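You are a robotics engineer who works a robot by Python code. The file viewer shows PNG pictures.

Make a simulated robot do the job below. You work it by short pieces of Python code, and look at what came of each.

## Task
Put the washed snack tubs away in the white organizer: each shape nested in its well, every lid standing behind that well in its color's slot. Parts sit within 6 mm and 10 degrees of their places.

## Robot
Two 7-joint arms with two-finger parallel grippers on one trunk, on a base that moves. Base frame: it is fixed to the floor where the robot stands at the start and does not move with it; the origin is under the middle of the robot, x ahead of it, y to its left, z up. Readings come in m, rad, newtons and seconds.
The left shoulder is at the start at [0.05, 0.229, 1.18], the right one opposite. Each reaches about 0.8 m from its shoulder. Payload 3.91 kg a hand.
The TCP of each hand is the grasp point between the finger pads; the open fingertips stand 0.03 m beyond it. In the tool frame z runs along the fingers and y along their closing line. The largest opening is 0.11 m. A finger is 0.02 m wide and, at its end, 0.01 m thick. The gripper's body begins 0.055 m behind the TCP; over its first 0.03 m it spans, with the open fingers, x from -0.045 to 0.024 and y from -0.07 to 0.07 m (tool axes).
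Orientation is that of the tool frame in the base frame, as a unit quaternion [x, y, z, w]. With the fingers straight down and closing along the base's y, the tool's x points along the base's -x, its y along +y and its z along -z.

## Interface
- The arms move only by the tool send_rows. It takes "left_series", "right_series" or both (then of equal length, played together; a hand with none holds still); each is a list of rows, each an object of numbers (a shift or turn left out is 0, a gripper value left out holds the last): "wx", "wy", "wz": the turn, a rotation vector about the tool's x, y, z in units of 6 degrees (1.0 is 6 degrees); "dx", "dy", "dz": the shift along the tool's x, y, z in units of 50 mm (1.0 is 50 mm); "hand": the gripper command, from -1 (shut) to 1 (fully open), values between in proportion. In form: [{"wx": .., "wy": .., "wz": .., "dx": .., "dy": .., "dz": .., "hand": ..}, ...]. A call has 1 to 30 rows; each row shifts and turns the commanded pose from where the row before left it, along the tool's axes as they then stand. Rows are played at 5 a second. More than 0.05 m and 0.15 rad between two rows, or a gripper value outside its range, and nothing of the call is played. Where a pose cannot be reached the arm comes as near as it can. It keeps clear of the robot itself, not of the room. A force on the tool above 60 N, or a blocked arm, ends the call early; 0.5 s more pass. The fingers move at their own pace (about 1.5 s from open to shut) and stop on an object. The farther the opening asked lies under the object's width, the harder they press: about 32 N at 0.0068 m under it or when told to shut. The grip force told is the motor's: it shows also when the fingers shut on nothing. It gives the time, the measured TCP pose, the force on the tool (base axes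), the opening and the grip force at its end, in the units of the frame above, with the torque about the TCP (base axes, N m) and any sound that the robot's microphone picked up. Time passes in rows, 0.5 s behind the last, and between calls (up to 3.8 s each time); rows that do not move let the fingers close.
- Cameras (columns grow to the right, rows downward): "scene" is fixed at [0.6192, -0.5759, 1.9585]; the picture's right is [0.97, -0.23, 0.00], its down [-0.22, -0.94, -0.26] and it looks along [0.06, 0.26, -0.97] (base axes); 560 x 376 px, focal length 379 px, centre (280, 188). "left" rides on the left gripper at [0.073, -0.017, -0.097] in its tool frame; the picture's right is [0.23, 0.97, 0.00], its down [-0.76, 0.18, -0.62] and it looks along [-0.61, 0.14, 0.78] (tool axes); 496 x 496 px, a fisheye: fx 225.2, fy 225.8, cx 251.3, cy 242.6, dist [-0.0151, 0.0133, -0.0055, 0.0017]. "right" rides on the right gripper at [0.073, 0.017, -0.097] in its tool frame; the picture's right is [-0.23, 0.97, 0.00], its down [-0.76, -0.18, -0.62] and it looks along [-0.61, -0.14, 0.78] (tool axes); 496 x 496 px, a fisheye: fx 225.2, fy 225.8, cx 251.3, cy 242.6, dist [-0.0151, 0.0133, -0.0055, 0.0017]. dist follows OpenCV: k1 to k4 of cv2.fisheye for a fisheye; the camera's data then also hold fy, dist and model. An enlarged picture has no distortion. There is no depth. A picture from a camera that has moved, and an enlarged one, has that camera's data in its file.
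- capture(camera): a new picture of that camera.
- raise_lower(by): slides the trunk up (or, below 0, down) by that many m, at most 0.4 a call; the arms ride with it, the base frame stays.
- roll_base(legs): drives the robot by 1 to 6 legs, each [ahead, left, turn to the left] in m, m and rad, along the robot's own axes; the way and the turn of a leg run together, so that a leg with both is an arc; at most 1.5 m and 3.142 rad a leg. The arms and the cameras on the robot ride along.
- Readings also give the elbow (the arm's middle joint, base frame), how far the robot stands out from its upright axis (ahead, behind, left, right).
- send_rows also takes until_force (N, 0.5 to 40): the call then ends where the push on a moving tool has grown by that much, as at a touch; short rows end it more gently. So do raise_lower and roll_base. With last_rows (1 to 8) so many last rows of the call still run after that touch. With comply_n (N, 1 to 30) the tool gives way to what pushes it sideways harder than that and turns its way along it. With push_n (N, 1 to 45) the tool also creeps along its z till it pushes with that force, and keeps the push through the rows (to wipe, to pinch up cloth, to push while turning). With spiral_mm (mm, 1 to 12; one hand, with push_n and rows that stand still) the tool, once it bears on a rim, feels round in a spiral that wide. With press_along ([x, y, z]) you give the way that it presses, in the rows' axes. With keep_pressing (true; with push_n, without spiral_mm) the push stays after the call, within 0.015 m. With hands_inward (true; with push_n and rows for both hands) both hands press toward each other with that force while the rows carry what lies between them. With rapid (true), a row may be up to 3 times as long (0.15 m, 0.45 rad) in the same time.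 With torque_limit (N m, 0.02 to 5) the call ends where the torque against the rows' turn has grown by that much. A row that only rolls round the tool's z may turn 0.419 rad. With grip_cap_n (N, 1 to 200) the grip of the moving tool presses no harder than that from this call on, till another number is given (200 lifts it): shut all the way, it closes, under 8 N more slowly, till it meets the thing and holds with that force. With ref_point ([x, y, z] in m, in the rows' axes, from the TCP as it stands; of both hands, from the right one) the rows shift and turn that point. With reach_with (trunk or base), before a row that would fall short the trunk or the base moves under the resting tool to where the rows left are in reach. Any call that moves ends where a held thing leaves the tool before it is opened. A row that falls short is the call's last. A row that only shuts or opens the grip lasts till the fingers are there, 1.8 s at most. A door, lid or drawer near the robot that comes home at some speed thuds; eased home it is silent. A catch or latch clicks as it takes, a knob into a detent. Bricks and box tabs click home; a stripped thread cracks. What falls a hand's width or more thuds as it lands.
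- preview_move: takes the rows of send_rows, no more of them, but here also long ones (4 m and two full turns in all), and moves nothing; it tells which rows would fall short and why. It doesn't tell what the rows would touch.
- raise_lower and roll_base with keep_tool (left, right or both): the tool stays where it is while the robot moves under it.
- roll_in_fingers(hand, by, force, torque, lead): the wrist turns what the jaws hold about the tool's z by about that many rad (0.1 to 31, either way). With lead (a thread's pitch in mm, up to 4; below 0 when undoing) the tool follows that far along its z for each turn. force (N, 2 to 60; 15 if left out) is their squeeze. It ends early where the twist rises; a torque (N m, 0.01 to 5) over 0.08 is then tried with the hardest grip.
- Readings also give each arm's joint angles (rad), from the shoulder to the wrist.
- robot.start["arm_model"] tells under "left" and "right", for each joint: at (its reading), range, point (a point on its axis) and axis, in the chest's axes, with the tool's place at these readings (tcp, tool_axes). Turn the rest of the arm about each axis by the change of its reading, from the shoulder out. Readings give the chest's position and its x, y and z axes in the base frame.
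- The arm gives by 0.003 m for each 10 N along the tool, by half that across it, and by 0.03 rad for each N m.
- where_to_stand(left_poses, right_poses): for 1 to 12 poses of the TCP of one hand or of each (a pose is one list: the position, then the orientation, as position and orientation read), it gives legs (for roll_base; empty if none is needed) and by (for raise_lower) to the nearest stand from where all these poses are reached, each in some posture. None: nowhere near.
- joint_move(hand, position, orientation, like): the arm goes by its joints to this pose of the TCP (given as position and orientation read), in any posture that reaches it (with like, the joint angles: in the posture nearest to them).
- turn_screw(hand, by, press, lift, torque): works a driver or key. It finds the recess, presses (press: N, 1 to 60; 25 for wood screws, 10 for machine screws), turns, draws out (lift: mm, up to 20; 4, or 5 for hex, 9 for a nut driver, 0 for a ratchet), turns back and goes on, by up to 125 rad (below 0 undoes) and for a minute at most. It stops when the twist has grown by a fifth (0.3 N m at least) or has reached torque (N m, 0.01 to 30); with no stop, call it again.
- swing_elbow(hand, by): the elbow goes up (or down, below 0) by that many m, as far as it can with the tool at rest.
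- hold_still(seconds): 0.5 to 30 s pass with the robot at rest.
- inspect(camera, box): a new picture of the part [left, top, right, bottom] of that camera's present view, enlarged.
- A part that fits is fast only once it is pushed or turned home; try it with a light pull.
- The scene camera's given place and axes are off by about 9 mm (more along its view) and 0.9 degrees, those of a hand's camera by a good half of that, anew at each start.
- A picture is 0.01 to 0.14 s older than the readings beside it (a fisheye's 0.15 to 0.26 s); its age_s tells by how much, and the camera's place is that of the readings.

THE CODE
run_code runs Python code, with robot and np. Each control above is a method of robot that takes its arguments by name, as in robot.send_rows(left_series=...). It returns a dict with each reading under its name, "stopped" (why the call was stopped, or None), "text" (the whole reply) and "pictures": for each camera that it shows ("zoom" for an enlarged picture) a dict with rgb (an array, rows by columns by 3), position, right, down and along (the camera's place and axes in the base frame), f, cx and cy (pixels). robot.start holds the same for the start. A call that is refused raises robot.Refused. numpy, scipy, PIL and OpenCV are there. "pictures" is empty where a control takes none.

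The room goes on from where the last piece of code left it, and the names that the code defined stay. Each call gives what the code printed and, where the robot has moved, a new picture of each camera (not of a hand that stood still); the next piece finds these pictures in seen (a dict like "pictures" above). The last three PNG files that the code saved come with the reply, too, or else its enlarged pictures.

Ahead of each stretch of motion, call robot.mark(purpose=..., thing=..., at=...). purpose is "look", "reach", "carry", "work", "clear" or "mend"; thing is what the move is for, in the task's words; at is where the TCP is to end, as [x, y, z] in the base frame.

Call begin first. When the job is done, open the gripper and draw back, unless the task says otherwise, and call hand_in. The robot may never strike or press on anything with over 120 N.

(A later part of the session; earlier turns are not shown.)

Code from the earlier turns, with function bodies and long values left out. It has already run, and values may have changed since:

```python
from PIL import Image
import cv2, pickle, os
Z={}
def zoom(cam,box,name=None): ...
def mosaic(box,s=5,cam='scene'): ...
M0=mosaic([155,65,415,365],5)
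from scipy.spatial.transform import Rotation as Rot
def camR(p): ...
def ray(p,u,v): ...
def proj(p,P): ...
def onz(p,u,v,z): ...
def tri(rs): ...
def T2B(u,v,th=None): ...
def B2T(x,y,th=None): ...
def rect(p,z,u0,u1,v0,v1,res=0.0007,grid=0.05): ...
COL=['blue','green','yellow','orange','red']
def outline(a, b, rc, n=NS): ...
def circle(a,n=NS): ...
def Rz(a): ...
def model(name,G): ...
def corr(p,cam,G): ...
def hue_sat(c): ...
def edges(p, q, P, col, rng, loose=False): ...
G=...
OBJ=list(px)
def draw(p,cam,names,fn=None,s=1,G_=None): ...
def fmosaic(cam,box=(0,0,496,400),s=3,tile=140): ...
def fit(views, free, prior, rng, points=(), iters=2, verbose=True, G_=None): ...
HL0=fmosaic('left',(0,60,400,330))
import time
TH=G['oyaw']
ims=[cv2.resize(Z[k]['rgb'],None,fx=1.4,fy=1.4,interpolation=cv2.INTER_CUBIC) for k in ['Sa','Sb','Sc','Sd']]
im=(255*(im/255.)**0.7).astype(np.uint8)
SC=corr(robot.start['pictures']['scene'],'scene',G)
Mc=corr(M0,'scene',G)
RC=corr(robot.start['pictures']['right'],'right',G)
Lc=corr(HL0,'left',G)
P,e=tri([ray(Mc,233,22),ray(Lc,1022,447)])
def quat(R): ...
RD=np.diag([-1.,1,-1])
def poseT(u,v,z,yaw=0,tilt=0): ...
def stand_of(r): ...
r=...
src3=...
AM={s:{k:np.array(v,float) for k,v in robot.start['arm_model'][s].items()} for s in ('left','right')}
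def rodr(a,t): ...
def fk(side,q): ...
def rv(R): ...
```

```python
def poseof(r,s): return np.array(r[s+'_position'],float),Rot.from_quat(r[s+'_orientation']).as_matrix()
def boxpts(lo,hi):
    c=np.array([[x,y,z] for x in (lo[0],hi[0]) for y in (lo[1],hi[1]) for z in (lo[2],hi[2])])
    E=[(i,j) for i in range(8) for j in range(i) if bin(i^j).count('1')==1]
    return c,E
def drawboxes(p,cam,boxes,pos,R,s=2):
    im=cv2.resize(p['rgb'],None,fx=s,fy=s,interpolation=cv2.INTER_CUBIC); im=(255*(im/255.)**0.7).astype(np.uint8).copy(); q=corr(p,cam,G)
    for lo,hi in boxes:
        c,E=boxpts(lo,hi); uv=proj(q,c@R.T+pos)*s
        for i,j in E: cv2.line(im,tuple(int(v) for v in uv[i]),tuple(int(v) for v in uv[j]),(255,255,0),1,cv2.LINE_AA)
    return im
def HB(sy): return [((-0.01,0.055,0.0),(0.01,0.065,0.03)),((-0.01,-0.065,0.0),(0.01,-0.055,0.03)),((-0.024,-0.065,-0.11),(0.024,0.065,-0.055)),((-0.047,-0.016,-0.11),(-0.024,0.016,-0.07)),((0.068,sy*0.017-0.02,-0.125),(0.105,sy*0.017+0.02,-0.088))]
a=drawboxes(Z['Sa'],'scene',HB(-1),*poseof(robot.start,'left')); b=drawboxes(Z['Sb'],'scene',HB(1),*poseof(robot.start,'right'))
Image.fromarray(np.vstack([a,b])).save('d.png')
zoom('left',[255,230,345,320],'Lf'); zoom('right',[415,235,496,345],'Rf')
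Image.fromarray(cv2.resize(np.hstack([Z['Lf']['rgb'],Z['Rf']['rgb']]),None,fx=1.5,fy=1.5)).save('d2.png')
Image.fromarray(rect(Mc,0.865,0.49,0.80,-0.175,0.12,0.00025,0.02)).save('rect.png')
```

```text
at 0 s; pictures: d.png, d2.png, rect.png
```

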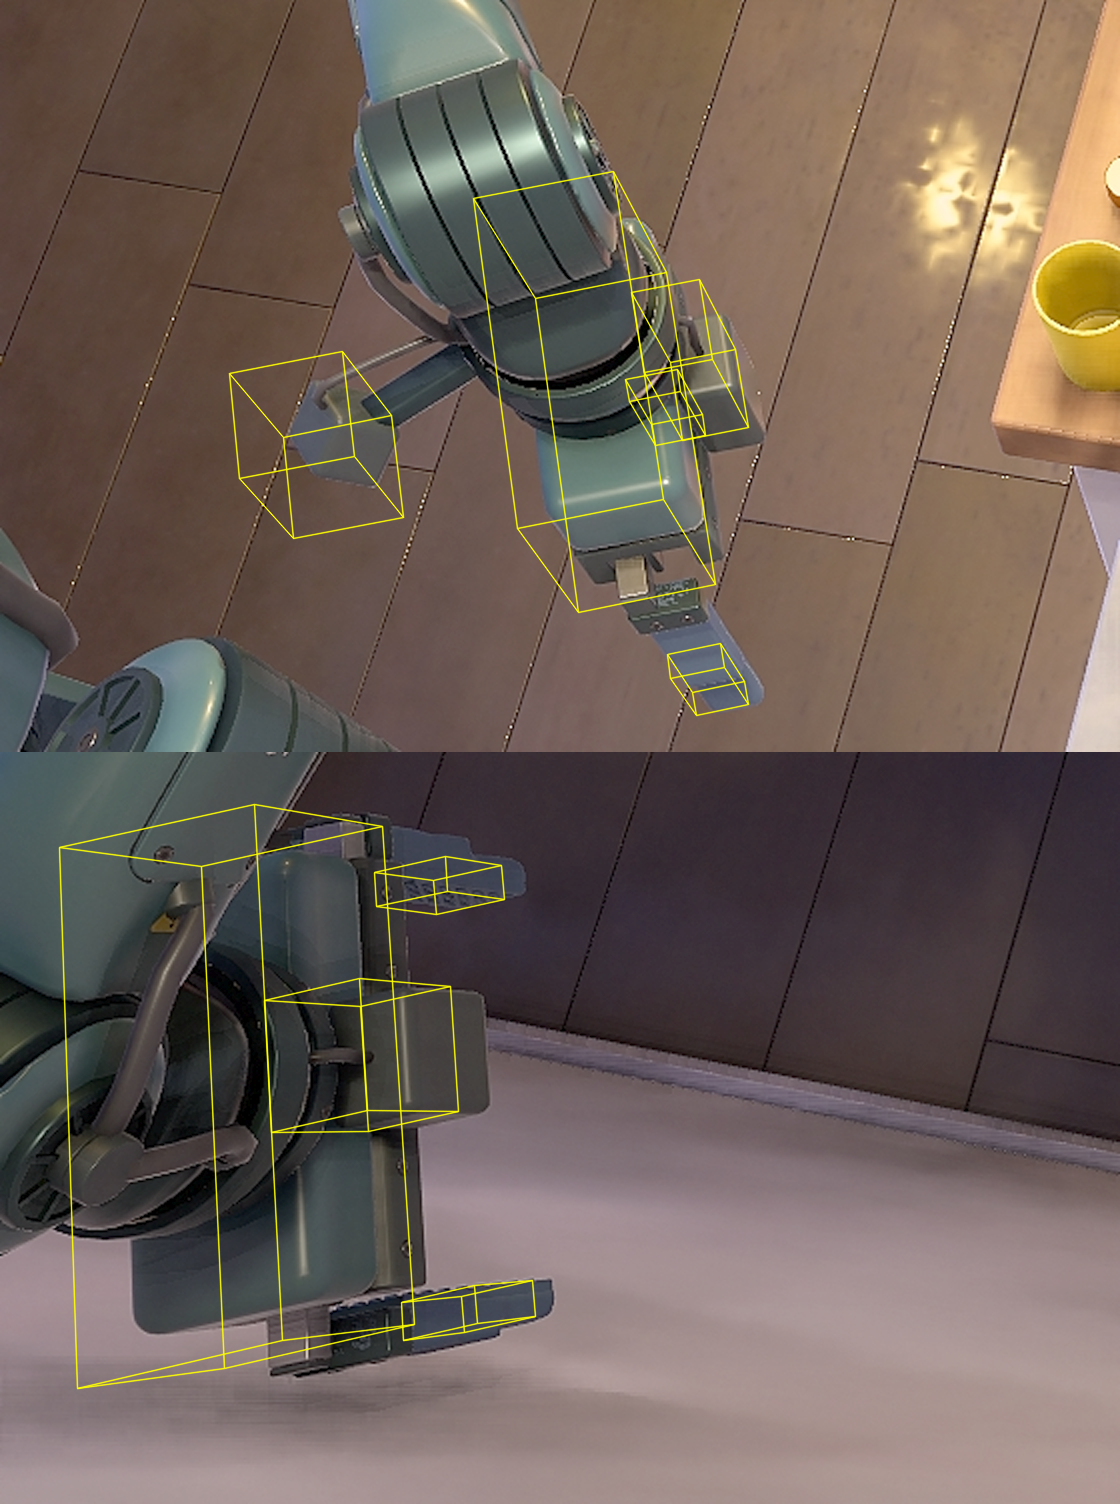

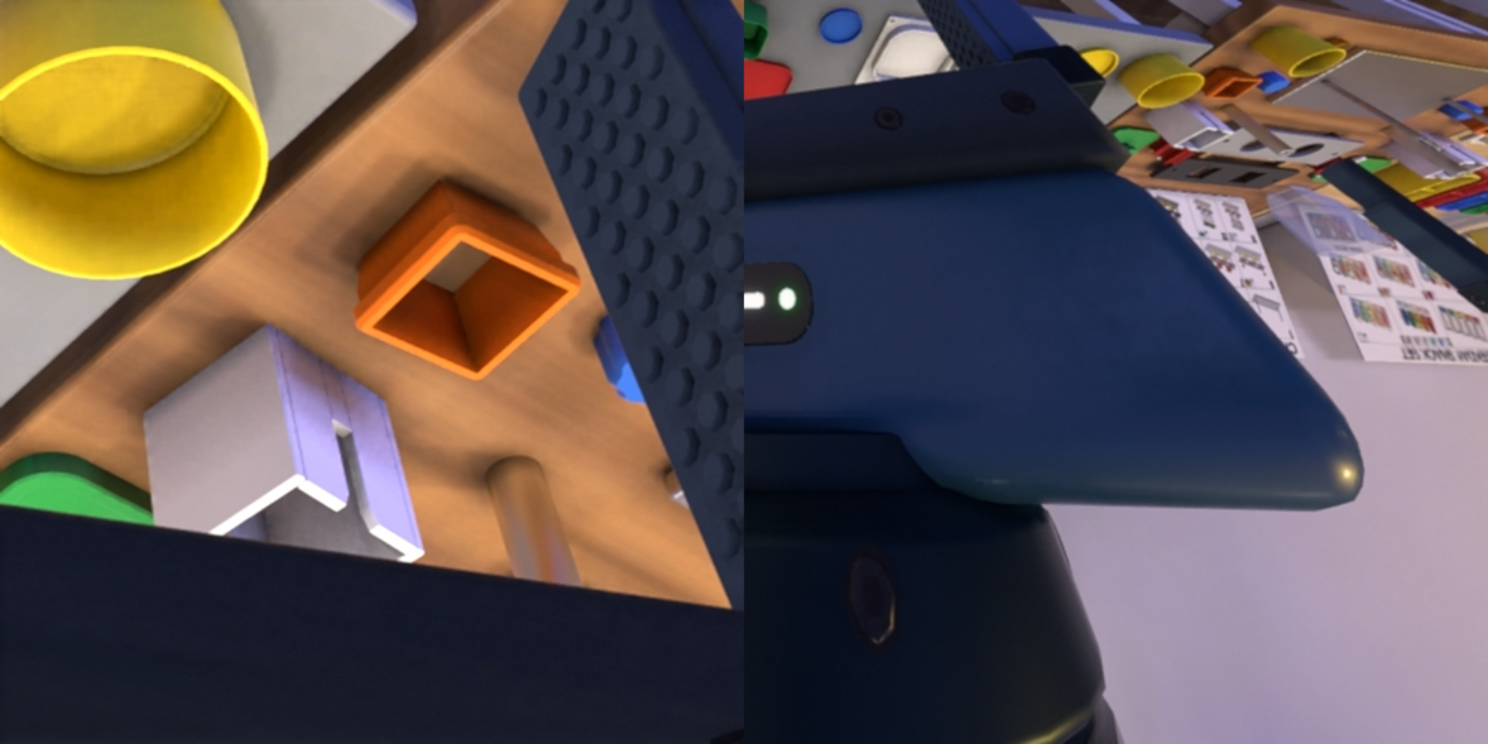

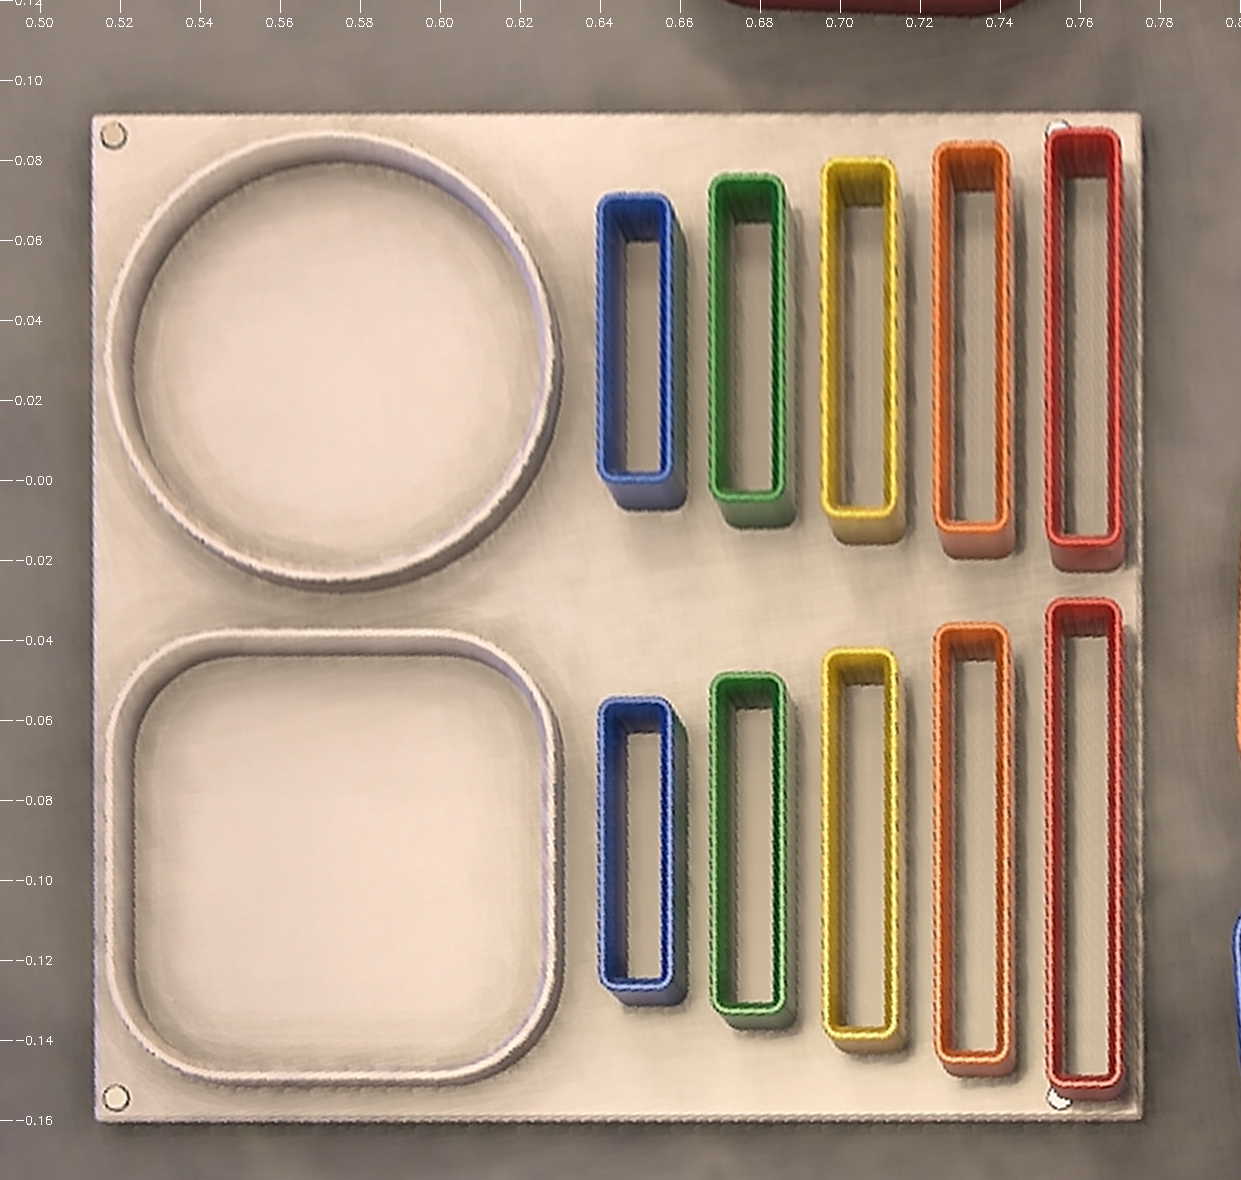

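```python
src4=r'''
def Rx_(a): c,s=np.cos(a),np.sin(a); return np.array([[1,0,0],[0,c,-s],[0,s,c]])
def Ry_(a): c,s=np.cos(a),np.sin(a); return np.array([[c,0,s],[0,1,0],[-s,0,c]])
LIM=AM['left']['range']
SW=np.radians(np.arange(-60,181,5))
def ikall(side,p,R,sw=SW):
    # chest frame; returns q[n,2,7], elbow[n,3] for swivel (0 = elbow down, + = outward)
    sg=1 if side=='left' else -1
    S=np.array([0.05,sg*0.229,0]); W=p-0.19*R[:,2]; d=np.linalg.norm(W-S)
    a=np.hypot(.31,.02); b=np.hypot(.30,.02)
    c=(d*d-a*a-b*b)/(2*a*b)
    if abs(c)>=1: return None
    q4=np.arccos(c)+np.arctan2(.02,.31)+np.arctan2(.02,.30)
    E0=np.array([.02,0,-.31]); R4=Ry_(-q4); w0=E0+R4@np.array([-.02,0,-.30])
    n0=w0/d; e0=E0-n0*(E0@n0); e0/=np.linalg.norm(e0); F0=np.c_[n0,e0,np.cross(n0,e0)]
    n=(W-S)/d; dn=np.array([0,0,-1.]); dn=dn-n*(dn@n); dn/=np.linalg.norm(dn); ou=np.cross(n,dn)*sg
    e=np.cos(sw)[:,None]*dn+np.sin(sw)[:,None]*ou
    F=np.stack([np.tile(n,(len(sw),1)),e,np.cross(n,e)],2); Rs=F@F0.T
    b2=np.arcsin(np.clip(-Rs[:,1,2],-1,1)); a1=np.arctan2(Rs[:,0,2],Rs[:,2,2]); c3=np.arctan2(Rs[:,1,0],Rs[:,1,1])
    Rw=np.transpose(Rs@R4,(0,2,1))@(R@RD)
    be=np.arccos(np.clip(Rw[:,2,2],-1,1)); al=np.arctan2(Rw[:,1,2],Rw[:,0,2]); ga=np.arctan2(Rw[:,2,1],-Rw[:,2,0])
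    wrap=lambda x:(x+np.pi)%(2*np.pi)-np.pi
    q=np.zeros((len(sw),2,7)); q[:,:,0]=-a1[:,None]; q[:,:,1]=sg*b2[:,None]; q[:,:,2]=sg*c3[:,None]; q[:,:,3]=q4
    q[:,0,4]=sg*al; q[:,0,5]=-be; q[:,0,6]=sg*ga
    q[:,1,4]=sg*wrap(al+np.pi); q[:,1,5]=be; q[:,1,6]=sg*wrap(ga+np.pi)
    return q,S+Rs@E0,W,S
def qmargin(q): return np.minimum(q-LIM[:,0],LIM[:,1]-q)
# obstacles in table frame: (name,u,v,yaw,a,b,rc,z0,z1)
def sdf(P,obs):
    O=np.array([o[1:] for o in obs]); d=P[:,None,:2]-O[None,:,:2]; c,s=np.cos(O[:,2]),np.sin(O[:,2])
    x=abs(d[...,0]*c+d[...,1]*s)-(O[:,3]-O[:,5]); y=abs(-d[...,0]*s+d[...,1]*c)-(O[:,4]-O[:,5])
    h=np.hypot(np.maximum(x,0),np.maximum(y,0))+np.minimum(np.maximum(x,y),0)-O[:,5]
    z=np.maximum(O[:,6]-P[:,None,2],P[:,None,2]-O[:,7])
    return np.hypot(np.maximum(h,0),np.maximum(z,0))+np.minimum(np.maximum(h,z),0)
def gridbox(lo,hi,n):
    g=np.stack(np.meshgrid(*[np.linspace(l,h,k) for l,h,k in zip(lo,hi,n)],indexing='ij'),-1).reshape(-1,3); return g
def handpts(side,w):
    sy=-1 if side=='left' else 1
    f=np.vstack([gridbox((-.01,w/2,.01),(.01,w/2+.010,.03),(3,2,4)),gridbox((-.01,w/2,-.055),(.01,w/2+.015,.008),(2,2,7))])
    f=np.vstack([f,f*[1,-1,1]])
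    b=np.vstack([gridbox((-.024,-.07,-.11),(.024,.07,-.055),(3,9,3)),gridbox((-.045,-.016,-.105),(-.045,.016,-.06),(1,3,3))])
    sp=np.array([[.083,sy*.019,-.108,.022],[.055,sy*.012,-.125,.012],[0,0,-.135,.042],[0,0,-.19,.052]])
    return f,np.vstack([np.c_[b,np.zeros(len(b))],sp])
ROOM=[('wallR',0.5,-0.945,0,2,0.5,0,0,3),('wallF',1.615,0,0,0.5,2,0,0,3),('table',0.79,-0.03,0,0.31,0.39,0,0.8,0.845),('side',0.75,0.876,0,0.35,0.5,0,0.8,0.845),
 ('stuff',0.68,0.70,0,0.26,0.305,0,0.8,0.935),('poles',0.6,0.8,0,0.15,0.3,0,0.8,1.02),('clearbox',0.85,0.47,0,0.055,0.075,0,0.8,0.98),('sheet',1.0,0.72,0,0.12,0.3,0,0.8,1.15)]
def size(n):
    k,s,c=n.split('_'); i=COL.index(c); a=G[k+'a0']+i*G[k+'ad']; return a,(a if s=='r' else G[k+'rc0']+i*G[k+'rcd'])
def uv(n): return B2T(G[n+'.x'],G[n+'.y'])
def slotuv(s,c):
    o=B2T(G['ox'],G['oy']); return o+Rz(G['oyaw']-TH)[:2,:2]@np.array([COL.index(c)*G['sud'],G['sv']*(1 if s=='r' else -1)])
def welluv(s):
    o=B2T(G['ox'],G['oy']); return o+Rz(G['oyaw']-TH)[:2,:2]@np.array([G['wu'],G['sv']*(1 if s=='r' else -1)])
def obstacles(done,skip=()):
    o=list(ROOM); zt=K['zt']; zp=K['zp']
    c=B2T(G['ox'],G['oy']); o.append(('plate',c[0]-0.006,c[1],0,0.132,0.127,0,zt,zp))
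    for s in 'rs':
        o.append(('well_'+s,*welluv(s),0,.057,.057,.057 if s=='r' else .028,zt,zp+0.012))
        for c in COL: o.append(('slot_%s_%s'%(s,c),*slotuv(s,c),0,0.009,G['slot_%s_%s.l'%(s,c)],0.003,zt,K['zs']))
    for n in OBJ:
        k,s,c=n.split('_'); a,rc=size(n)
        if n not in done: o.append((n,*uv(n),G[n+'.yaw']-TH,a,a,rc,zt,zt+K[k+'h']))
        elif k=='tub': o.append((n,*welluv(s),0,a,a,rc,zt,zp+K['tubh']+(4-COL.index(c))*K['tubb']))
        else: o.append((n,*slotuv(s,c),0,0.007,a,0,zt,zp+2*a))
    return [x for x in o if x[0] not in skip]
def handclear(side,p,R,w,obs,fskip=()):
    f,b=handpts(side,w)
    db=sdf(b[:,:3]@R.T+p,obs)-b[:,3:]
    of=[o for o in obs if o[0] not in fskip]
    df=sdf(f@R.T+p,of)
    return db.min(),obs[db.min(0).argmin()][0],df.min(),of[df.min(0).argmin()][0]
def torso_d(P):
    r=np.hypot(P[...,0]/0.135,P[...,1]/0.165); return (r-1)/np.maximum(r,1e-6)*np.hypot(P[...,0],P[...,1])
def armeval(side,p,R,stand,obs):
    # table frame pose; returns per swivel and branch a margin score
    Rc=Rz(stand[2]); c=np.array([stand[0],stand[1],stand[3]])
    r=ikall(side,Rc.T@(p-c),Rc.T@R)
    if r is None: return None
    q,E,W,S=r; t=np.linspace(0,1,6)[None,:,None]
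    fo=E[:,None,:]*(1-t)+W*t; up=(S*(1-t)+E[:,None,:]*t)[:,3:]
    P=np.concatenate([fo,up],1)
    env=(sdf(P.reshape(-1,3)@Rc.T+c,obs).min(1).reshape(len(E),-1)-0.05).min(1)
    tor=(torso_d(P)-0.045).min(1)
    m=qmargin(q); m[...,3]=np.minimum(LIM[3,1]-q[...,3],q[...,3]-0.3)
    return dict(q=q,env=env,tor=tor,jm=m.min(2),E=E@Rc.T+c)
def toolR(head,tilt,flip):
    # fingers point toward heading head (rad, table frame), tilt from straight down; flip 0: camera behind/under, 1: camera ahead/on top
    return Rz(head)@Ry_(-tilt)@RD@(Rz(np.pi) if flip else np.eye(3))
def corner(tilt,flip):
    # lowest finger corner in tool frame
    return np.array([(-0.01 if flip else 0.01)*(1 if abs(tilt)>1e-6 else 0),0,0.03])
'''
exec(src4); open('lib4.py','w').write(src4)
G['wu']=-0.0773
K={'zt':0.845,'zp':0.851,'zs':0.881,'tubh':0.045,'lidh':0.009,'tubb':0.002}
for s in ('left','right'):
    q=AM[s]['at']; p,R,pts,ax=fk(s,q); r=ikall(s,p,R,np.radians(np.arange(0,180,0.5)))
    i=np.linalg.norm(r[1]-pts[3],axis=1).argmin(); print(s,i/2,r[0][i],q)
def score(e,br=None,lo=0,hi=110):
    if e is None: return -9,None,None
    s=np.minimum(np.minimum(e['env'][:,None]/0.03,e['tor'][:,None]/0.03),e['jm']/0.3)
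    s=np.where(((SW>=np.radians(lo))&(SW<=np.radians(hi)))[:,None],s,-9)
    if br is not None: s[:,1-br]=-9
    i,b=np.unravel_index(s.argmax(),s.shape); return s[i,b],int(round(np.degrees(SW[i]))),b
def lidposes(n,head,tilt,flip,far,grip='span',psg=1,dt=None):
    # returns pick pose, place pose, opening
    a,rc=size(n); k,s,c=n.split('_')
    R=toolR(head,tilt,flip); t=np.array([np.cos(head),np.sin(head),0]); r=np.array([-t[1],t[0],0]); nz=np.array([0,0,1.])
    C=np.r_[uv(n),K['zt']]
    off=(0.0025 if s=='r' else -0.006) if dt is None else dt
    A=C+t*off+nz*(0.001 if grip=='span' else 0.0025)+(0 if grip=='span' else psg*r*(a-0.0011))
    p=A-R@corner(tilt,flip)
    n2=np.array([1. if far else -1,0,0]); t2=np.array([0,0,-1.]); r2=np.cross(n2,t2)
    Q=np.c_[t2,r2,n2]@np.c_[t,r,nz].T
    C2=np.r_[slotuv(s,c),K['zp']+a]-n2*K['lidh']/2
    return (p,R),(C2+Q@(p-C),Q@R),(min(0.11,2*a+0.014) if grip=='span' else 0.016)
TUBS=[n for n in OBJ if n[:3]=='tub']; LIDS=[n for n in OBJ if n[:3]=='lid']
def lidsearch(n,stand,done,tilts=(30,40,50,55),fars=(1,0),top=4,sides=('left','right'),brs=(0,1)):
    k,s,c=n.split('_'); obs=obstacles(done,[n]); out=[]
    heads=np.radians(np.arange(-180,180,15)) if s=='r' else G[n+'.yaw']-TH+np.radians([0,90,-90,180])
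    for side in sides:
      for tilt in tilts:
        for flip in (0,1):
          for psg in ((1,-1) if c=='red' else (1,)):
            grip='pinch' if c=='red' else 'span'
            for far in fars:
                _,pl,w=lidposes(n,0,np.radians(tilt),flip,far,grip,psg)
                pl=(pl[0]+[0,0,0.008 if n=='lid_r_blue' else 0.002],pl[1])
                h2=handclear(side,*pl,w-0.008,obs)
                if h2[0]<0.004 or h2[2]<-0.001: continue
                e2=armeval(side,*pl,stand,obs)
                if score(e2)[0]<0: continue
                for head in heads:
                    pk,_,w=lidposes(n,head,np.radians(tilt),flip,far,grip,psg)
                    e1=armeval(side,*pk,stand,obs)
                    if score(e1)[0]<0: continue
                    h1=handclear(side,*pk,w,obs,('table',))
                    if h1[0]<0.004 or h1[2]<0.002: continue
                    for br in brs:
                        s1=score(e1,br); s2=score(e2,br)
                        out.append((round(min(s1[0],s2[0],h1[0]/0.01,h2[0]/0.01),2),side,tilt,flip,psg,'far' if far else 'near',int(round(np.degrees(head))),br,s1[1],s2[1],round(h1[0],3),round(h2[0],3)))
    out.sort(key=lambda x:-x[0]); return out[:top]
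t=time.time()
stand=(0.30,0.07,0,1.18)
done=set(TUBS)
for c in COL:
    for s in 'rs':
        n='lid_%s_%s'%(s,c); print(n)
        for o in lidsearch(n,stand,done,top=5): print('   ',*o)
        done.add(n)
print(time.time()-t)
```

```text
left 92.0 [[ 1.8122  0.1684 -1.4302  1.5391  1.8071 -1.7549  1.4095]
 [ 1.8122  0.1684 -1.4302  1.5391 -1.3345  1.7549 -1.7321]] [ 1.8137  0.1686 -1.432   1.539  -1.3331  1.7534 -1.7324]
right 179.5 [[-3.13   -0.0073  1.9835  2.2508  3.1316 -0.9017 -1.1521]
 [-3.13   -0.0073  1.9835  2.2508 -0.01    0.9017  1.9895]] [ 2.0255 -0.0759  1.2668  2.2506  1.0123  1.5291  0.9076]
lid_r_blue
    1.03 right 40 0 1 far 90 0 55 110 0.038 0.022
    1.03 right 40 0 1 far 90 1 55 110 0.038 0.022
    1.03 right 40 1 1 far 90 0 55 110 0.042 0.027
    1.03 right 40 1 1 far 90 1 55 110 0.042 0.027
    0.88 right 55 0 1 far 60 0 40 110 0.015 0.048
lid_s_blue
    1.34 right 55 1 1 far 0 0 50 110 0.024 0.054
    1.27 right 50 1 1 far 0 0 55 110 0.032 0.044
    1.18 right 50 0 1 far 0 0 45 110 0.012 0.043
    0.94 right 40 0 1 far 0 0 45 110 0.038 0.025
    0.94 right 40 0 1 far 0 1 60 110 0.038 0.025
lid_r_green
    1.66 right 55 1 1 far -15 0 80 110 0.018 0.056
    1.66 right 55 1 1 far 0 0 85 110 0.018 0.056
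    1.66 right 55 1 1 far 15 0 85 110 0.018 0.056
    1.66 right 55 1 1 far 30 0 105 110 0.022 0.056
    1.66 right 55 1 1 far 30 1 85 110 0.022 0.056
lid_s_green
    1.48 right 55 1 1 far 1 0 55 110 0.024 0.059
    1.22 right 50 1 1 far 1 0 55 110 0.032 0.058
    0.69 right 40 1 1 far 1 0 65 110 0.047 0.043
    0.69 right 40 1 1 far 1 1 110 110 0.047 0.043
    0.33 right 50 1 1 far 1 1 105 110 0.032 0.058
lid_r_yellow
    1.6 left 55 1 1 near -180 0 105 100 0.024 0.027
    1.6 left 55 1 1 near -180 1 105 100 0.024 0.027
    1.6 left 55 1 1 near -165 0 105 100 0.024 0.027
    1.6 left 55 1 1 near -165 1 105 100 0.024 0.027
    1.53 left 55 1 1 near -150 0 110 100 0.024 0.027
lid_s_yellow
    1.09 right 55 1 1 far 96 1 110 110 0.024 0.052
    1.0 right 50 0 1 far 96 0 90 110 0.012 0.053
    1.0 right 50 0 1 far 96 1 90 110 0.012 0.053
    1.0 right 50 1 1 far 96 0 90 110 0.032 0.053
    1.0 right 50 1 1 far 96 1 90 110 0.032 0.053
lid_r_orange
    1.32 right 55 1 1 near -30 0 80 85 0.024 0.027
    1.32 right 55 1 1 near -15 0 105 85 0.024 0.027
    1.32 right 55 1 1 near 0 0 95 85 0.024 0.027
    1.32 right 55 1 1 near 15 0 105 85 0.024 0.027
    1.32 right 55 1 1 near 15 1 90 90 0.024 0.027
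lid_s_orange
    0.77 right 50 0 1 far 88 0 60 110 0.011 0.048
    0.77 right 50 0 1 far 88 1 60 110 0.011 0.048
    0.77 right 50 1 1 far 88 0 60 110 0.011 0.048
    0.77 right 50 1 1 far 88 1 60 110 0.011 0.048
    0.71 right 55 1 1 far 88 0 60 110 0.007 0.046
lid_r_red
    0.87 right 55 1 -1 far 15 0 110 110 0.025 0.065
    0.87 right 55 1 -1 far 30 0 110 110 0.025 0.065
    0.87 right 55 1 -1 far 30 1 110 110 0.025 0.065
    0.87 right 55 1 -1 far 45 0 75 110 0.025 0.065
    0.87 right 55 1 -1 far 45 1 75 110 0.025 0.065
lid_s_red
    0.72 right 55 1 -1 far -6 0 20 110 0.007 0.068
    0.72 right 55 1 -1 far -6 1 20 110 0.007 0.068
    0.54 right 55 1 1 far -6 0 40 110 0.025 0.042
    0.5 right 50 0 1 far -6 0 10 110 0.013 0.044
    0.5 right 50 1 1 far -6 0 40 110 0.034 0.044
10.230454206466675
at 0 s; pictures: none, as the robot has not moved
```

```python
LC=corr(robot.start['pictures']['left'],'left',G)
Sc=corr(Z['Sc'],'scene',G); Le=corr(Z['Le'],'left',G); Re=corr(Z['Re'],'right',G)
f=lambda x,y:(x/1.4,(y-526)/1.4)
print('toe L',onz(Sc,*f(368,800),0.03),'toe R',onz(Sc,*f(384,912),0.03))
print('knee R',tri([ray(Sc,*f(338,858)),ray(Le,330/1.4,128/1.4)]),tri([ray(Sc,*f(338,858)),ray(Re,(822-694)/1.4,460/1.4)]))
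print('knee L',tri([ray(Sc,*f(315,712)),ray(Le,418/1.4,155/1.4)]),tri([ray(Sc,*f(315,745)),ray(Re,(983-694)/1.4,420/1.4)]))
for nm,(u,v) in {'leg1':(792,242),'leg2':(852,236)}.items(): print(nm,B2T(*onz(Lc,u,v,0)[:2]))
print('legR',B2T(*onz(Lc,472,52,0)[:2]))
for v in (0.25,0.35,0.45):
  for u in (0.86,0.88,0.9):
    r=robot.where_to_stand(left_poses=[poseT(u,v+0.1,0.99)],right_poses=[poseT(u,v-0.35,0.89)])
    print(u,v,stand_of(r))
```

```text
toe L [0.1213 0.1306 0.03  ] toe R [ 0.1204 -0.1385  0.03  ]
knee R (array([ 0.164 , -0.129 ,  0.4765]), [0.0057, 0.0057]) (array([ 0.1413, -0.1097,  0.3679]), [0.0139, 0.0139])
knee L (array([0.1739, 0.1247, 0.5368]), [0.0081, 0.0081]) (array([0.1445, 0.1075, 0.4391]), [0.0001, 0.0001])
leg1 [0.509  0.3155]
leg2 [0.4335 0.3944]
legR [ 0.5125 -0.3722]
0.86 0.25 (array([0.3039, 0.0484]), np.float64(8.3), 0.0)
0.88 0.25 (array([0.3039, 0.0484]), np.float64(8.3), 0.0)
0.9 0.25 (array([0.3039, 0.0484]), np.float64(-6.7), -0.1)
0.86 0.35 (array([0.3039, 0.0484]), np.float64(8.3), 0.0)
0.88 0.35 None
0.9 0.35 None
0.86 0.45 None
0.88 0.45 None
0.9 0.45 None
at 0 s; pictures: scene
```

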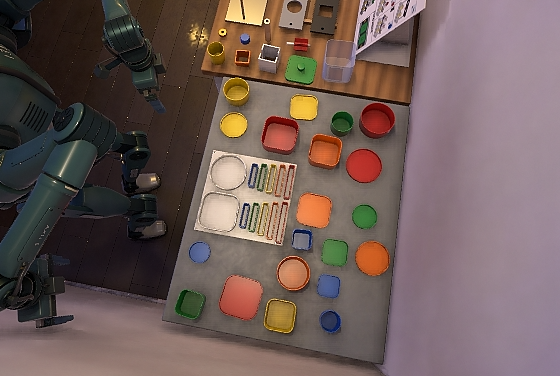

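```python
src5=r'''
def tubposes(n,head,tilt,flip,head2,psg=1,depth=None):
    a,rc=size(n); k,s,c=n.split('_'); i=COL.index(c)
    R=toolR(head,tilt,flip); t=np.array([np.cos(head),np.sin(head),0]); r=np.array([-t[1],t[0],0]); nz=np.array([0,0,1.])
    C=np.r_[uv(n),K['zt']]
    if depth is None: depth=0.024 if c=='red' else (0.009 if tilt==0 else 0.011)
    A=C+nz*(K['tubh']-depth)+(psg*r*(a-0.0012) if c=='red' else 0)
    # middle of the pad's patch at the tub's middle plane
    if tilt>0: A=A+t*(0.45*depth*(np.tan(tilt)-1/np.tan(tilt))/2 if tilt>0.6 else -0.004)
    p=A-R@corner(tilt,flip)
    Q=Rz(head2-head); C2=np.r_[welluv(s),K['zp']+(4-i)*K['tubb']+(0 if c=='red' else depth)]
    return (p,R),(C2+Q@(p-C),Q@R),(0.022 if c=='red' else min(0.11,2*a+0.016))
def rng_(e,br,em=0.01):
    if e is None: return None
    ok=(e['env']>em)&(e['tor']>0.005)&(e['jm'][:,br]>0.1)
    if not ok.any(): return None
    runs=np.split(np.where(ok)[0],np.where(np.diff(np.where(ok)[0])>1)[0]+1); r=max(runs,key=lambda r:((SW[r]>0.2)&(SW[r]<2.0)).sum())
    return int(round(np.degrees(SW[r[0]]))),int(round(np.degrees(SW[r[-1]])))
def tubsearch(n,stand,done,side,top=4,brs=(0,1),tilts=(0,20,30,40)):
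    k,s,c=n.split('_'); obs=obstacles(done,[n,'well_'+s]); out=[]
    heads=np.radians(np.arange(-180,180,30)) if s=='r' else G[n+'.yaw']-TH+np.radians([0,90,-90,180])
    heads2=np.radians(np.arange(-180,180,30)) if s=='r' else np.radians([0,90,-90,180])
    for tilt in tilts:
      for flip in ((0,1) if tilt else (0,)):
        for psg in ((1,-1) if c=='red' else (1,)):
            pls=[]
            for h2 in heads2:
                _,pl,w=tubposes(n,0,np.radians(tilt),flip,h2,psg); hc=handclear(side,*pl,w,obs); e2=armeval(side,*pl,stand,obs)
                if hc[0]>0.004 and hc[2]>-0.002 and e2 is not None: pls.append((h2,hc,e2))
            for head in heads:
                pk,_,w=tubposes(n,head,np.radians(tilt),flip,0,psg); e1=armeval(side,*pk,stand,obs)
                if e1 is None: continue
                h1=handclear(side,*pk,w,obs)
                if h1[0]<0.01 or h1[2]<0.004: continue
                for h2,hc,e2 in pls:
                    for br in brs:
                        r1,r2=rng_(e1,br),rng_(e2,br)
                        if r1 is None or r2 is None: continue
                        wd=min(min(r1[1],110)-max(r1[0],15),min(r2[1],110)-max(r2[0],15))
                        dh=abs((np.degrees(h2-head)+180)%360-180)
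                        out.append((round(min(wd,60)-dh*0.1-tilt*0.3,1),side,'tilt',tilt,'flip',flip,psg,int(round(np.degrees(head))),int(round(np.degrees(h2))),'br',br,r1,r2,round(np.degrees(e1['q'][0,0,3])),round(np.degrees(e2['q'][0,0,3]))))
    out.sort(key=lambda x:-x[0]); return out[:top]
'''
exec(src5); open('lib5.py','w').write(src5)
SEQ=[('tub_s_red','left'),('tub_s_orange','left'),('tub_s_yellow','right'),('tub_r_red','left'),('tub_r_orange','right'),('tub_r_yellow','left'),('tub_s_green','right'),('tub_r_green','left'),('tub_s_blue','right'),('tub_r_blue','right')]
for stand in [(0.295,0.09,0,1.18),(0.29,0.11,np.radians(-8),1.18)]:
    print(stand); done=set()
    for n,side in SEQ:
        print(n)
        for br in (0,1):
            for o in tubsearch(n,stand,done,side,2,(br,)): print('   ',*o)
        done.add(n)
```

```text
(0.295, 0.09, 0, 1.18)
tub_s_red
    45.8 left tilt 0 flip 0 1 -92 0 br 0 (50, 140) (55, 120) 93 97
    45.8 left tilt 0 flip 0 -1 88 180 br 0 (50, 140) (55, 120) 93 97
    45.8 left tilt 0 flip 0 1 -92 0 br 1 (50, 140) (55, 120) 93 97
    45.8 left tilt 0 flip 0 -1 88 180 br 1 (50, 140) (55, 120) 93 97
tub_s_orange
    53.7 left tilt 20 flip 0 1 -93 -90 br 0 (5, 135) (20, 130) 68 101
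    50.7 left tilt 30 flip 0 1 -93 -90 br 0 (-5, 130) (40, 140) 69 108
    53.7 left tilt 20 flip 1 1 -93 -90 br 1 (5, 135) (20, 130) 68 101
    50.7 left tilt 30 flip 1 1 -93 -90 br 1 (-5, 135) (40, 140) 69 108
tub_s_yellow
    29.0 right tilt 20 flip 1 1 180 180 br 0 (75, 135) (70, 125) 47 127
    19.0 right tilt 20 flip 1 1 -90 -90 br 0 (55, 85) (85, 135) 82 136
    29.0 right tilt 20 flip 0 1 180 180 br 1 (75, 135) (70, 125) 47 127
    19.0 right tilt 20 flip 0 1 -90 -90 br 1 (55, 85) (85, 135) 82 136
tub_r_red
    51.0 left tilt 20 flip 0 -1 -30 -60 br 0 (-30, 135) (45, 140) 47 127
    49.0 left tilt 20 flip 0 -1 -30 -30 br 0 (-30, 135) (55, 125) 47 119
    51.0 left tilt 20 flip 1 -1 -30 -60 br 1 (20, 135) (45, 140) 47 127
    49.0 left tilt 20 flip 1 -1 -30 -30 br 1 (20, 135) (55, 125) 47 119
tub_r_orange
    54.0 right tilt 20 flip 0 1 90 90 br 0 (35, 125) (40, 135) 75 137
    54.0 right tilt 20 flip 0 1 120 120 br 0 (50, 130) (45, 135) 64 130
    54.0 right tilt 20 flip 0 1 120 120 br 1 (50, 130) (45, 135) 64 130
    54.0 right tilt 20 flip 1 1 90 90 br 1 (35, 125) (40, 135) 75 137
tub_r_yellow
    24.0 left tilt 20 flip 0 1 -180 -180 br 0 (80, 120) (60, 150) 132 101
    24.0 left tilt 20 flip 0 1 -150 -150 br 0 (80, 115) (45, 145) 134 108
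    24.0 left tilt 20 flip 0 1 -180 -180 br 1 (80, 120) (60, 155) 132 101
    24.0 left tilt 20 flip 0 1 -150 -150 br 1 (80, 115) (45, 160) 134 108
tub_s_green
    16.7 right tilt 20 flip 0 1 -7 180 br 0 (35, 75) (70, 125) 134 127
    8.7 right tilt 30 flip 0 1 -7 180 br 0 (15, 70) (75, 125) 137 118
    16.7 right tilt 20 flip 1 1 -7 180 br 1 (35, 75) (70, 125) 134 127
    8.7 right tilt 30 flip 1 1 -7 180 br 1 (15, 70) (75, 125) 137 118
tub_r_green
    51.0 left tilt 20 flip 0 1 -120 -150 br 0 (15, 135) (50, 145) 41 109
    51.0 left tilt 20 flip 1 1 -120 -150 br 0 (15, 135) (50, 145) 41 109
    51.0 left tilt 20 flip 0 1 -120 -150 br 1 (15, 135) (50, 160) 41 109
    51.0 left tilt 20 flip 1 1 -120 -150 br 1 (15, 135) (50, 160) 41 109
tub_s_blue
    33.6 right tilt 20 flip 0 1 184 180 br 0 (70, 135) (70, 125) 55 127
    33.6 right tilt 20 flip 1 1 184 180 br 0 (70, 135) (70, 125) 55 127
    33.6 right tilt 20 flip 0 1 184 180 br 1 (70, 135) (70, 125) 55 127
    33.6 right tilt 20 flip 1 1 184 180 br 1 (70, 135) (70, 125) 55 127
tub_r_blue
    48.0 right tilt 20 flip 0 1 30 90 br 0 (-60, 135) (40, 135) 39 138
    45.0 right tilt 20 flip 0 1 0 90 br 0 (-60, 130) (40, 135) 51 138
    48.0 right tilt 20 flip 1 1 30 90 br 1 (10, 135) (40, 135) 39 138
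    45.0 right tilt 20 flip 0 1 30 120 br 1 (10, 135) (45, 135) 39 130
(0.29, 0.11, np.float64(-0.13962634015954636), 1.18)
tub_s_red
    45.8 left tilt 0 flip 0 1 -92 0 br 0 (55, 135) (55, 130) 99 98
    45.8 left tilt 0 flip 0 -1 88 180 br 0 (55, 135) (55, 130) 99 98
    45.8 left tilt 0 flip 0 1 -92 0 br 1 (55, 135) (55, 130) 99 98
    45.8 left tilt 0 flip 0 -1 88 180 br 1 (55, 135) (55, 130) 99 98
tub_s_orange
    54.7 left tilt 0 flip 0 1 -3 0 br 0 (40, 140) (55, 110) 71 86
    54.7 left tilt 0 flip 0 1 -93 -90 br 0 (40, 140) (55, 110) 71 86
    54.7 left tilt 0 flip 0 1 -3 0 br 1 (40, 140) (55, 110) 71 86
    54.7 left tilt 0 flip 0 1 87 90 br 1 (40, 140) (55, 110) 71 86
tub_s_yellow
    45.0 right tilt 0 flip 0 1 0 0 br 0 (25, 130) (65, 125) 59 134
    36.0 right tilt 0 flip 0 1 0 90 br 0 (25, 130) (65, 125) 59 134
    45.0 right tilt 0 flip 0 1 -90 -90 br 1 (25, 130) (65, 125) 59 134
    45.0 right tilt 0 flip 0 1 180 180 br 1 (25, 130) (65, 125) 59 134
tub_r_red
    51.0 left tilt 20 flip 0 -1 -30 -60 br 0 (-40, 135) (45, 145) 59 128
    50.0 left tilt 0 flip 0 1 30 30 br 0 (-60, 140) (60, 155) 24 124
    51.0 left tilt 20 flip 1 -1 -30 -60 br 1 (20, 135) (45, 145) 59 128
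    50.0 left tilt 0 flip 0 1 30 30 br 1 (25, 140) (60, 155) 24 124
tub_r_orange
    54.0 right tilt 20 flip 0 1 60 60 br 0 (10, 130) (40, 140) 73 137
    54.0 right tilt 20 flip 0 1 90 90 br 0 (25, 130) (40, 135) 60 131
    54.0 right tilt 20 flip 0 1 60 60 br 1 (10, 130) (50, 140) 73 137
    54.0 right tilt 20 flip 0 1 120 120 br 1 (40, 135) (45, 140) 45 124
tub_r_yellow
    24.0 left tilt 20 flip 0 1 -180 -180 br 0 (80, 115) (55, 150) 137 104
    24.0 left tilt 20 flip 0 1 150 150 br 0 (80, 120) (70, 150) 138 98
    24.0 left tilt 20 flip 0 1 -180 -180 br 1 (80, 115) (55, 155) 137 104
    24.0 left tilt 20 flip 0 1 150 150 br 1 (80, 120) (70, 150) 138 98
tub_s_green
    11.7 right tilt 20 flip 0 1 -7 180 br 0 (30, 70) (75, 130) 127 119
    4.3 right tilt 20 flip 0 1 -7 90 br 0 (30, 70) (45, 65) 127 134
    11.7 right tilt 20 flip 1 1 -7 180 br 1 (30, 70) (75, 130) 127 119
    4.3 right tilt 20 flip 1 1 -7 90 br 1 (30, 70) (45, 65) 127 134
tub_r_green
    54.0 left tilt 20 flip 0 1 -150 -150 br 0 (45, 135) (45, 145) 40 111
    54.0 left tilt 20 flip 1 1 -150 -150 br 0 (45, 135) (45, 145) 40 111
    54.0 left tilt 20 flip 0 1 -150 -150 br 1 (45, 135) (45, 155) 40 111
    54.0 left tilt 20 flip 1 1 -150 -150 br 1 (45, 135) (45, 155) 40 111
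tub_s_blue
    44.6 right tilt 0 flip 0 1 4 0 br 0 (40, 135) (65, 125) 69 134
    44.6 right tilt 0 flip 0 1 94 90 br 0 (40, 135) (65, 125) 69 134
    44.6 right tilt 0 flip 0 1 4 0 br 1 (40, 135) (65, 125) 69 134
    44.6 right tilt 0 flip 0 1 -86 -90 br 1 (40, 135) (65, 125) 69 134
tub_r_blue
    45.0 right tilt 20 flip 0 1 -30 60 br 0 (-60, 140) (40, 140) 24 138
    45.0 right tilt 20 flip 1 1 -30 60 br 0 (5, 140) (45, 140) 24 138
    45.0 right tilt 20 flip 0 1 -30 60 br 1 (30, 140) (45, 140) 24 138
    45.0 right tilt 20 flip 1 1 -30 60 br 1 (30, 140) (40, 140) 24 138
at 0 s; pictures: none, as the robot has not moved
```

```python
S_=set()
for (ul,vl),(ur,vr) in [((0.86,0.42),(0.86,-0.05)),((0.84,0.5),(0.84,0.0)),((0.8,0.6),(0.84,0.1)),((0.8,0.7),(0.8,0.2)),((0.85,0.55),(0.80,0.25)),((0.9,0.3),(0.7,-0.1)),((0.95,0.3),(0.6,-0.1)),((0.7,0.3),(0.95,0.0)),((0.6,0.8),(0.92,0.1)),((0.75,0.75),(0.9,0.1))]:
    r=robot.where_to_stand(left_poses=[poseT(ul,vl,1.0)],right_poses=[poseT(ur,vr,1.0)])
    print((ul,vl),(ur,vr),stand_of(r),r['legs'])
def lidsearch(n,stand,done,tilts=(40,45,50,55),fars=(1,0),top=4,sides=('left','right'),brs=(0,1),flips=(0,1)):
    k,s,c=n.split('_'); obs=obstacles(done,[n]); out=[]
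    heads=np.radians(np.arange(-180,180,15)) if s=='r' else G[n+'.yaw']-TH+np.radians([0,90,-90,180])
    for side in sides:
      for tilt in tilts:
        for flip in flips:
          for psg in ((1,-1) if c=='red' else (1,)):
            grip='pinch' if c=='red' else 'span'
            for far in fars:
                _,pl,w=lidposes(n,0,np.radians(tilt),flip,far,grip,psg)
                pl=(pl[0]+[0,0,{'lid_r_blue':0.011,'lid_r_green':0.005,'lid_s_blue':0.003}.get(n,0.001)],pl[1])
                h2=handclear(side,*pl,w-0.008,obs)
                if h2[0]<0.006 or h2[2]<-0.001: continue
                e2=armeval(side,*pl,stand,obs)
                if e2 is None: continue
                for head in heads:
                    pk,_,w=lidposes(n,head,np.radians(tilt),flip,far,grip,psg)
                    e1=armeval(side,*pk,stand,obs)
                    if e1 is None: continue
                    h1=handclear(side,*pk,w,obs,('table',))
                    if h1[0]<0.008 or h1[2]<0.002: continue
                    for br in brs:
                        r1,r2=rng_(e1,br),rng_(e2,br)
                        if r1 is None or r2 is None: continue
                        wd=min(min(r1[1],115)-max(r1[0],30),min(r2[1],115)-max(r2[0],30))
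                        ang=np.degrees(np.linalg.norm(rv(pk[1].T@pl[1])))
                        out.append((round(min(wd,60)-(ang-90)*0.15,1),side,tilt,'flip',flip,psg,'far' if far else 'near',int(round(np.degrees(head))),'br',br,r1,r2,round(np.degrees(e1['q'][0,0,3])),round(np.degrees(e2['q'][0,0,3])),round(h1[0],3),round(h2[0],3)))
    out.sort(key=lambda x:-x[0]); return out[:top]
for stand in [(0.29,0.10,np.radians(-5),1.24)]:
  done=set(TUBS)
  for c in COL:
    for s in 'rs':
        n='lid_%s_%s'%(s,c); print(n)
        for side in ('left','right'):
          for br in (0,1):
            for o in lidsearch(n,stand,done,top=2,sides=(side,),brs=(br,)): print('   ',*o)
        done.add(n)
```

```text
(0.86, 0.42) (0.86, -0.05) (array([0.3039, 0.0484]), np.float64(8.3), 0.0) [[0.3, -0.075, 0.0], [0.0, 0.0, -0.262]]
(0.84, 0.5) (0.84, 0.0) (array([0.3039, 0.0484]), np.float64(8.3), 0.0) [[0.3, -0.075, 0.0], [0.0, 0.0, -0.262]]
(0.8, 0.6) (0.84, 0.1) (array([0.3039, 0.0484]), np.float64(8.3), 0.0) [[0.3, -0.075, 0.0], [0.0, 0.0, -0.262]]
(0.8, 0.7) (0.8, 0.2) None None
(0.85, 0.55) (0.8, 0.25) None None
(0.9, 0.3) (0.7, -0.1) (array([0.3039, 0.0484]), np.float64(8.3), 0.0) [[0.3, -0.075, 0.0], [0.0, 0.0, -0.262]]
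(0.95, 0.3) (0.6, -0.1) (array([ 0.2648, -0.0502]), np.float64(-36.6), 0.0) [[0.225, -0.15, 0.0], [0.0, 0.0, -1.047]]
(0.7, 0.3) (0.95, 0.0) (array([ 0.2648, -0.0502]), np.float64(38.4), 0.0) [[0.225, -0.15, 0.0], [0.0, 0.0, 0.262]]
(0.6, 0.8) (0.92, 0.1) None None
(0.75, 0.75) (0.9, 0.1) None None
lid_r_blue
    52.7 right 50 flip 0 1 near 60 br 0 (20, 90) (5, 130) 115 126 0.023 0.02
    52.7 right 50 flip 1 1 near 60 br 0 (20, 90) (5, 130) 115 126 0.032 0.028
    49.9 right 55 flip 0 1 far 15 br 1 (35, 90) (65, 135) 130 71 0.038 0.051
    49.9 right 55 flip 1 1 far 15 br 1 (35, 90) (65, 135) 130 71 0.033 0.054
lid_s_blue
    46.5 right 40 flip 1 1 near 0 br 0 (50, 135) (-5, 110) 69 135 0.047 0.013
    46.5 right 45 flip 0 1 near 0 br 0 (-40, 135) (5, 115) 71 136 0.025 0.012
    35.0 right 50 flip 0 1 far 0 br 1 (45, 100) (80, 135) 73 73 0.012 0.044
    35.0 right 50 flip 1 1 far 0 br 1 (30, 100) (80, 135) 73 73 0.032 0.045
lid_r_green
    49.7 right 45 flip 0 1 near 30 br 0 (-45, 125) (5, 125) 28 123 0.016 0.011
    49.7 right 50 flip 1 1 near 30 br 0 (-40, 120) (0, 130) 34 123 0.029 0.017
    44.9 right 55 flip 1 1 far 15 br 1 (35, 110) (70, 135) 45 61 0.018 0.059
    44.4 right 55 flip 1 1 far 30 br 1 (-25, 135) (70, 135) 36 61 0.022 0.059
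lid_s_green
    46.6 right 45 flip 1 1 near 1 br 0 (25, 135) (-5, 115) 74 132 0.04 0.008
    46.6 right 50 flip 1 1 near 1 br 0 (25, 130) (-5, 120) 76 132 0.032 0.02
    20.0 right 45 flip 1 1 far 1 br 1 (55, 135) (95, 135) 74 57 0.04 0.05
    10.0 right 40 flip 1 1 far 1 br 1 (45, 135) (105, 135) 72 49 0.047 0.042
lid_r_yellow
    50.0 left 55 flip 1 1 near -180 br 0 (65, 130) (5, 140) 88 105 0.024 0.026
    44.9 left 45 flip 0 1 near 165 br 0 (70, 130) (10, 130) 95 106 0.025 0.014
    45.0 left 55 flip 1 1 near -180 br 1 (65, 130) (70, 140) 88 105 0.024 0.026
    39.9 left 55 flip 1 1 near 165 br 1 (75, 130) (70, 140) 85 105 0.024 0.026
    60.0 right 45 flip 0 1 near -180 br 0 (45, 110) (0, 130) 59 119 0.025 0.014
    59.9 right 45 flip 0 1 near 165 br 0 (30, 125) (0, 130) 69 119 0.025 0.014
    39.9 right 55 flip 1 1 near 165 br 1 (35, 125) (75, 135) 58 118 0.024 0.026
    33.1 right 55 flip 1 1 far 165 br 1 (35, 125) (70, 135) 58 50 0.024 0.062
lid_s_yellow
    35.0 left 40 flip 0 1 near 186 br 0 (80, 135) (25, 75) 42 79 0.021 0.013
    21.0 left 40 flip 0 1 near 96 br 0 (90, 115) (25, 75) 78 79 0.038 0.013
    6.0 left 50 flip 0 1 near 96 br 1 (105, 135) (70, 85) 70 79 0.012 0.032
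    6.0 left 50 flip 1 1 near 96 br 1 (105, 135) (70, 85) 70 79 0.032 0.021
    56.0 right 40 flip 0 1 near 96 br 0 (35, 115) (5, 115) 43 129 0.038 0.013
    56.0 right 45 flip 0 1 near 96 br 0 (25, 110) (5, 120) 44 129 0.025 0.022
    31.0 right 55 flip 1 1 near 96 br 1 (40, 130) (80, 120) 43 127 0.024 0.035
    30.0 right 55 flip 1 1 far 96 br 1 (40, 130) (80, 135) 43 62 0.024 0.051
lid_r_orange
    46.5 right 55 flip 1 1 near 0 br 0 (30, 135) (0, 135) 24 114 0.024 0.026
    40.0 right 55 flip 1 1 far 0 br 0 (30, 135) (75, 135) 24 36 0.024 0.067
    40.0 right 55 flip 1 1 far 0 br 1 (45, 135) (75, 135) 24 36 0.024 0.067
    31.5 right 55 flip 1 1 near 0 br 1 (45, 135) (70, 135) 24 114 0.024 0.026
lid_s_orange
    55.6 left 55 flip 1 1 near -92 br 0 (-20, 100) (35, 95) 40 75 0.012 0.034
    50.6 left 40 flip 0 1 near -92 br 0 (-5, 120) (30, 85) 43 76 0.024 0.015
    25.6 left 55 flip 1 1 near -92 br 1 (-20, 135) (65, 95) 40 75 0.012 0.034
    15.6 left 50 flip 0 1 near -92 br 1 (-15, 135) (70, 90) 42 76 0.012 0.029
    55.4 right 40 flip 0 1 near 88 br 0 (-45, 120) (5, 120) 50 125 0.022 0.015
    55.4 right 45 flip 0 1 near 88 br 0 (-50, 115) (10, 120) 46 125 0.017 0.021
    15.6 right 50 flip 0 1 far 88 br 1 (-25, 135) (95, 135) 42 41 0.011 0.047
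    15.6 right 50 flip 1 1 far 88 br 1 (-25, 135) (95, 135) 42 41 0.011 0.047
lid_r_red
lid_s_red
    30.0 right 55 flip 1 1 far -6 br 0 (40, 75) (85, 135) 119 29 0.025 0.041
    -0.0 right 55 flip 1 -1 far -96 br 0 (110, 125) (95, 120) 101 35 0.009 0.068
    -5.0 right 55 flip 1 -1 far -96 br 1 (110, 110) (95, 135) 101 35 0.009 0.068
    -10.0 right 55 flip 1 1 far -6 br 1 (5, 20) (85, 135) 119 29 0.025 0.041
at 0 s; pictures: scene
```

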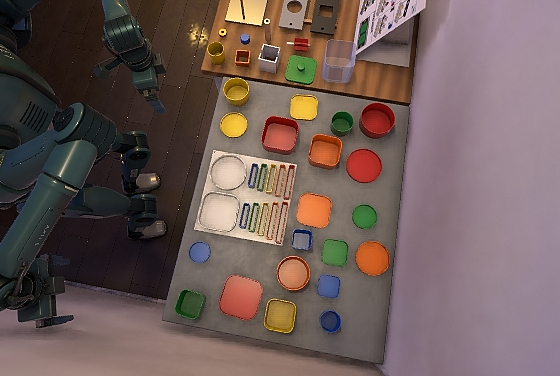

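```python
rs=np.random.RandomState(1); S_={}; t=time.time()
for i in range(45):
    h=np.radians(rs.choice([-6.7,8.3,-21.7])); c=np.array([[0.274,0.117],[0.244,0.186],[0.205,0.088],[0.343,0.147]][i%4])
    ps=[]
    for sg in (1,-1):
        S=c+Rz(h)[:2,:2]@[0.05,sg*0.229]; a=rs.uniform(-0.2,0.6); ps.append(S+0.585*np.array([np.cos(a),np.sin(a)]))
    r=robot.where_to_stand(left_poses=[poseT(*ps[0],1.0)],right_poses=[poseT(*ps[1],1.0)])
    s=stand_of(r); k=None if s is None else (tuple(s[0].round(3)),s[1]); S_[k]=S_.get(k,0)+1
    if time.time()-t>150: break
for k,v in S_.items(): print(k,v)
```

```text
None 33
((np.float64(0.304), np.float64(0.048)), np.float64(8.3)) 3
((np.float64(0.304), np.float64(0.048)), np.float64(-6.7)) 8
((np.float64(0.265), np.float64(-0.05)), np.float64(8.3)) 1
at 0 s; pictures: scene
```

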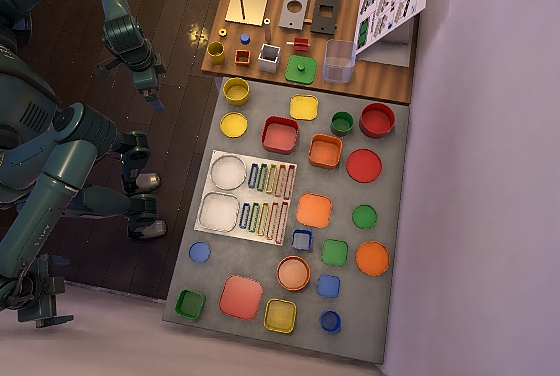

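```python
S_={}; t=time.time()
for i in range(36):
    h=np.radians(rs.choice([-6.7,8.3])); ci=i%3; c=np.array([[0.274,0.117],[0.244,0.186],[0.205,0.088]][ci])
    ps=[]; d=rs.uniform(0.52,0.57)
    for sg in (1,-1):
        S=c+Rz(h)[:2,:2]@[0.05,sg*0.229]; a=rs.uniform(0.3,1.1) if sg==1 else rs.uniform(0.1,0.7); ps.append(S+d*np.array([np.cos(a),np.sin(a)]))
    r=robot.where_to_stand(left_poses=[poseT(*ps[0],1.05)],right_poses=[poseT(*ps[1],1.05)])
    s=stand_of(r); k=(ci,None) if s is None else (ci,tuple(float(x) for x in s[0].round(3)),float(s[1])); S_[k]=S_.get(k,0)+1
    if time.time()-t>150: break
for k,v in sorted(S_.items(),key=lambda x:x[0][0]): print(k,v)
```

```text
(0, (0.304, 0.048), 8.3) 6
(0, (0.304, 0.048), -6.7) 1
(0, None) 4
(0, (0.204, 0.659), 8.3) 1
(1, (0.304, 0.048), 8.3) 2
(1, (0.204, 0.659), 8.3) 4
(1, (0.204, 0.659), 23.4) 2
(1, None) 3
(1, (0.204, 0.659), -6.7) 1
(2, (0.304, 0.048), 8.3) 6
(2, (0.176, 0.156), 8.3) 1
(2, (0.204, 0.659), -6.7) 1
(2, (0.304, 0.048), -6.7) 2
(2, (0.176, 0.156), 23.4) 1
(2, (0.176, 0.156), -6.7) 1
at 0 s; pictures: scene
```

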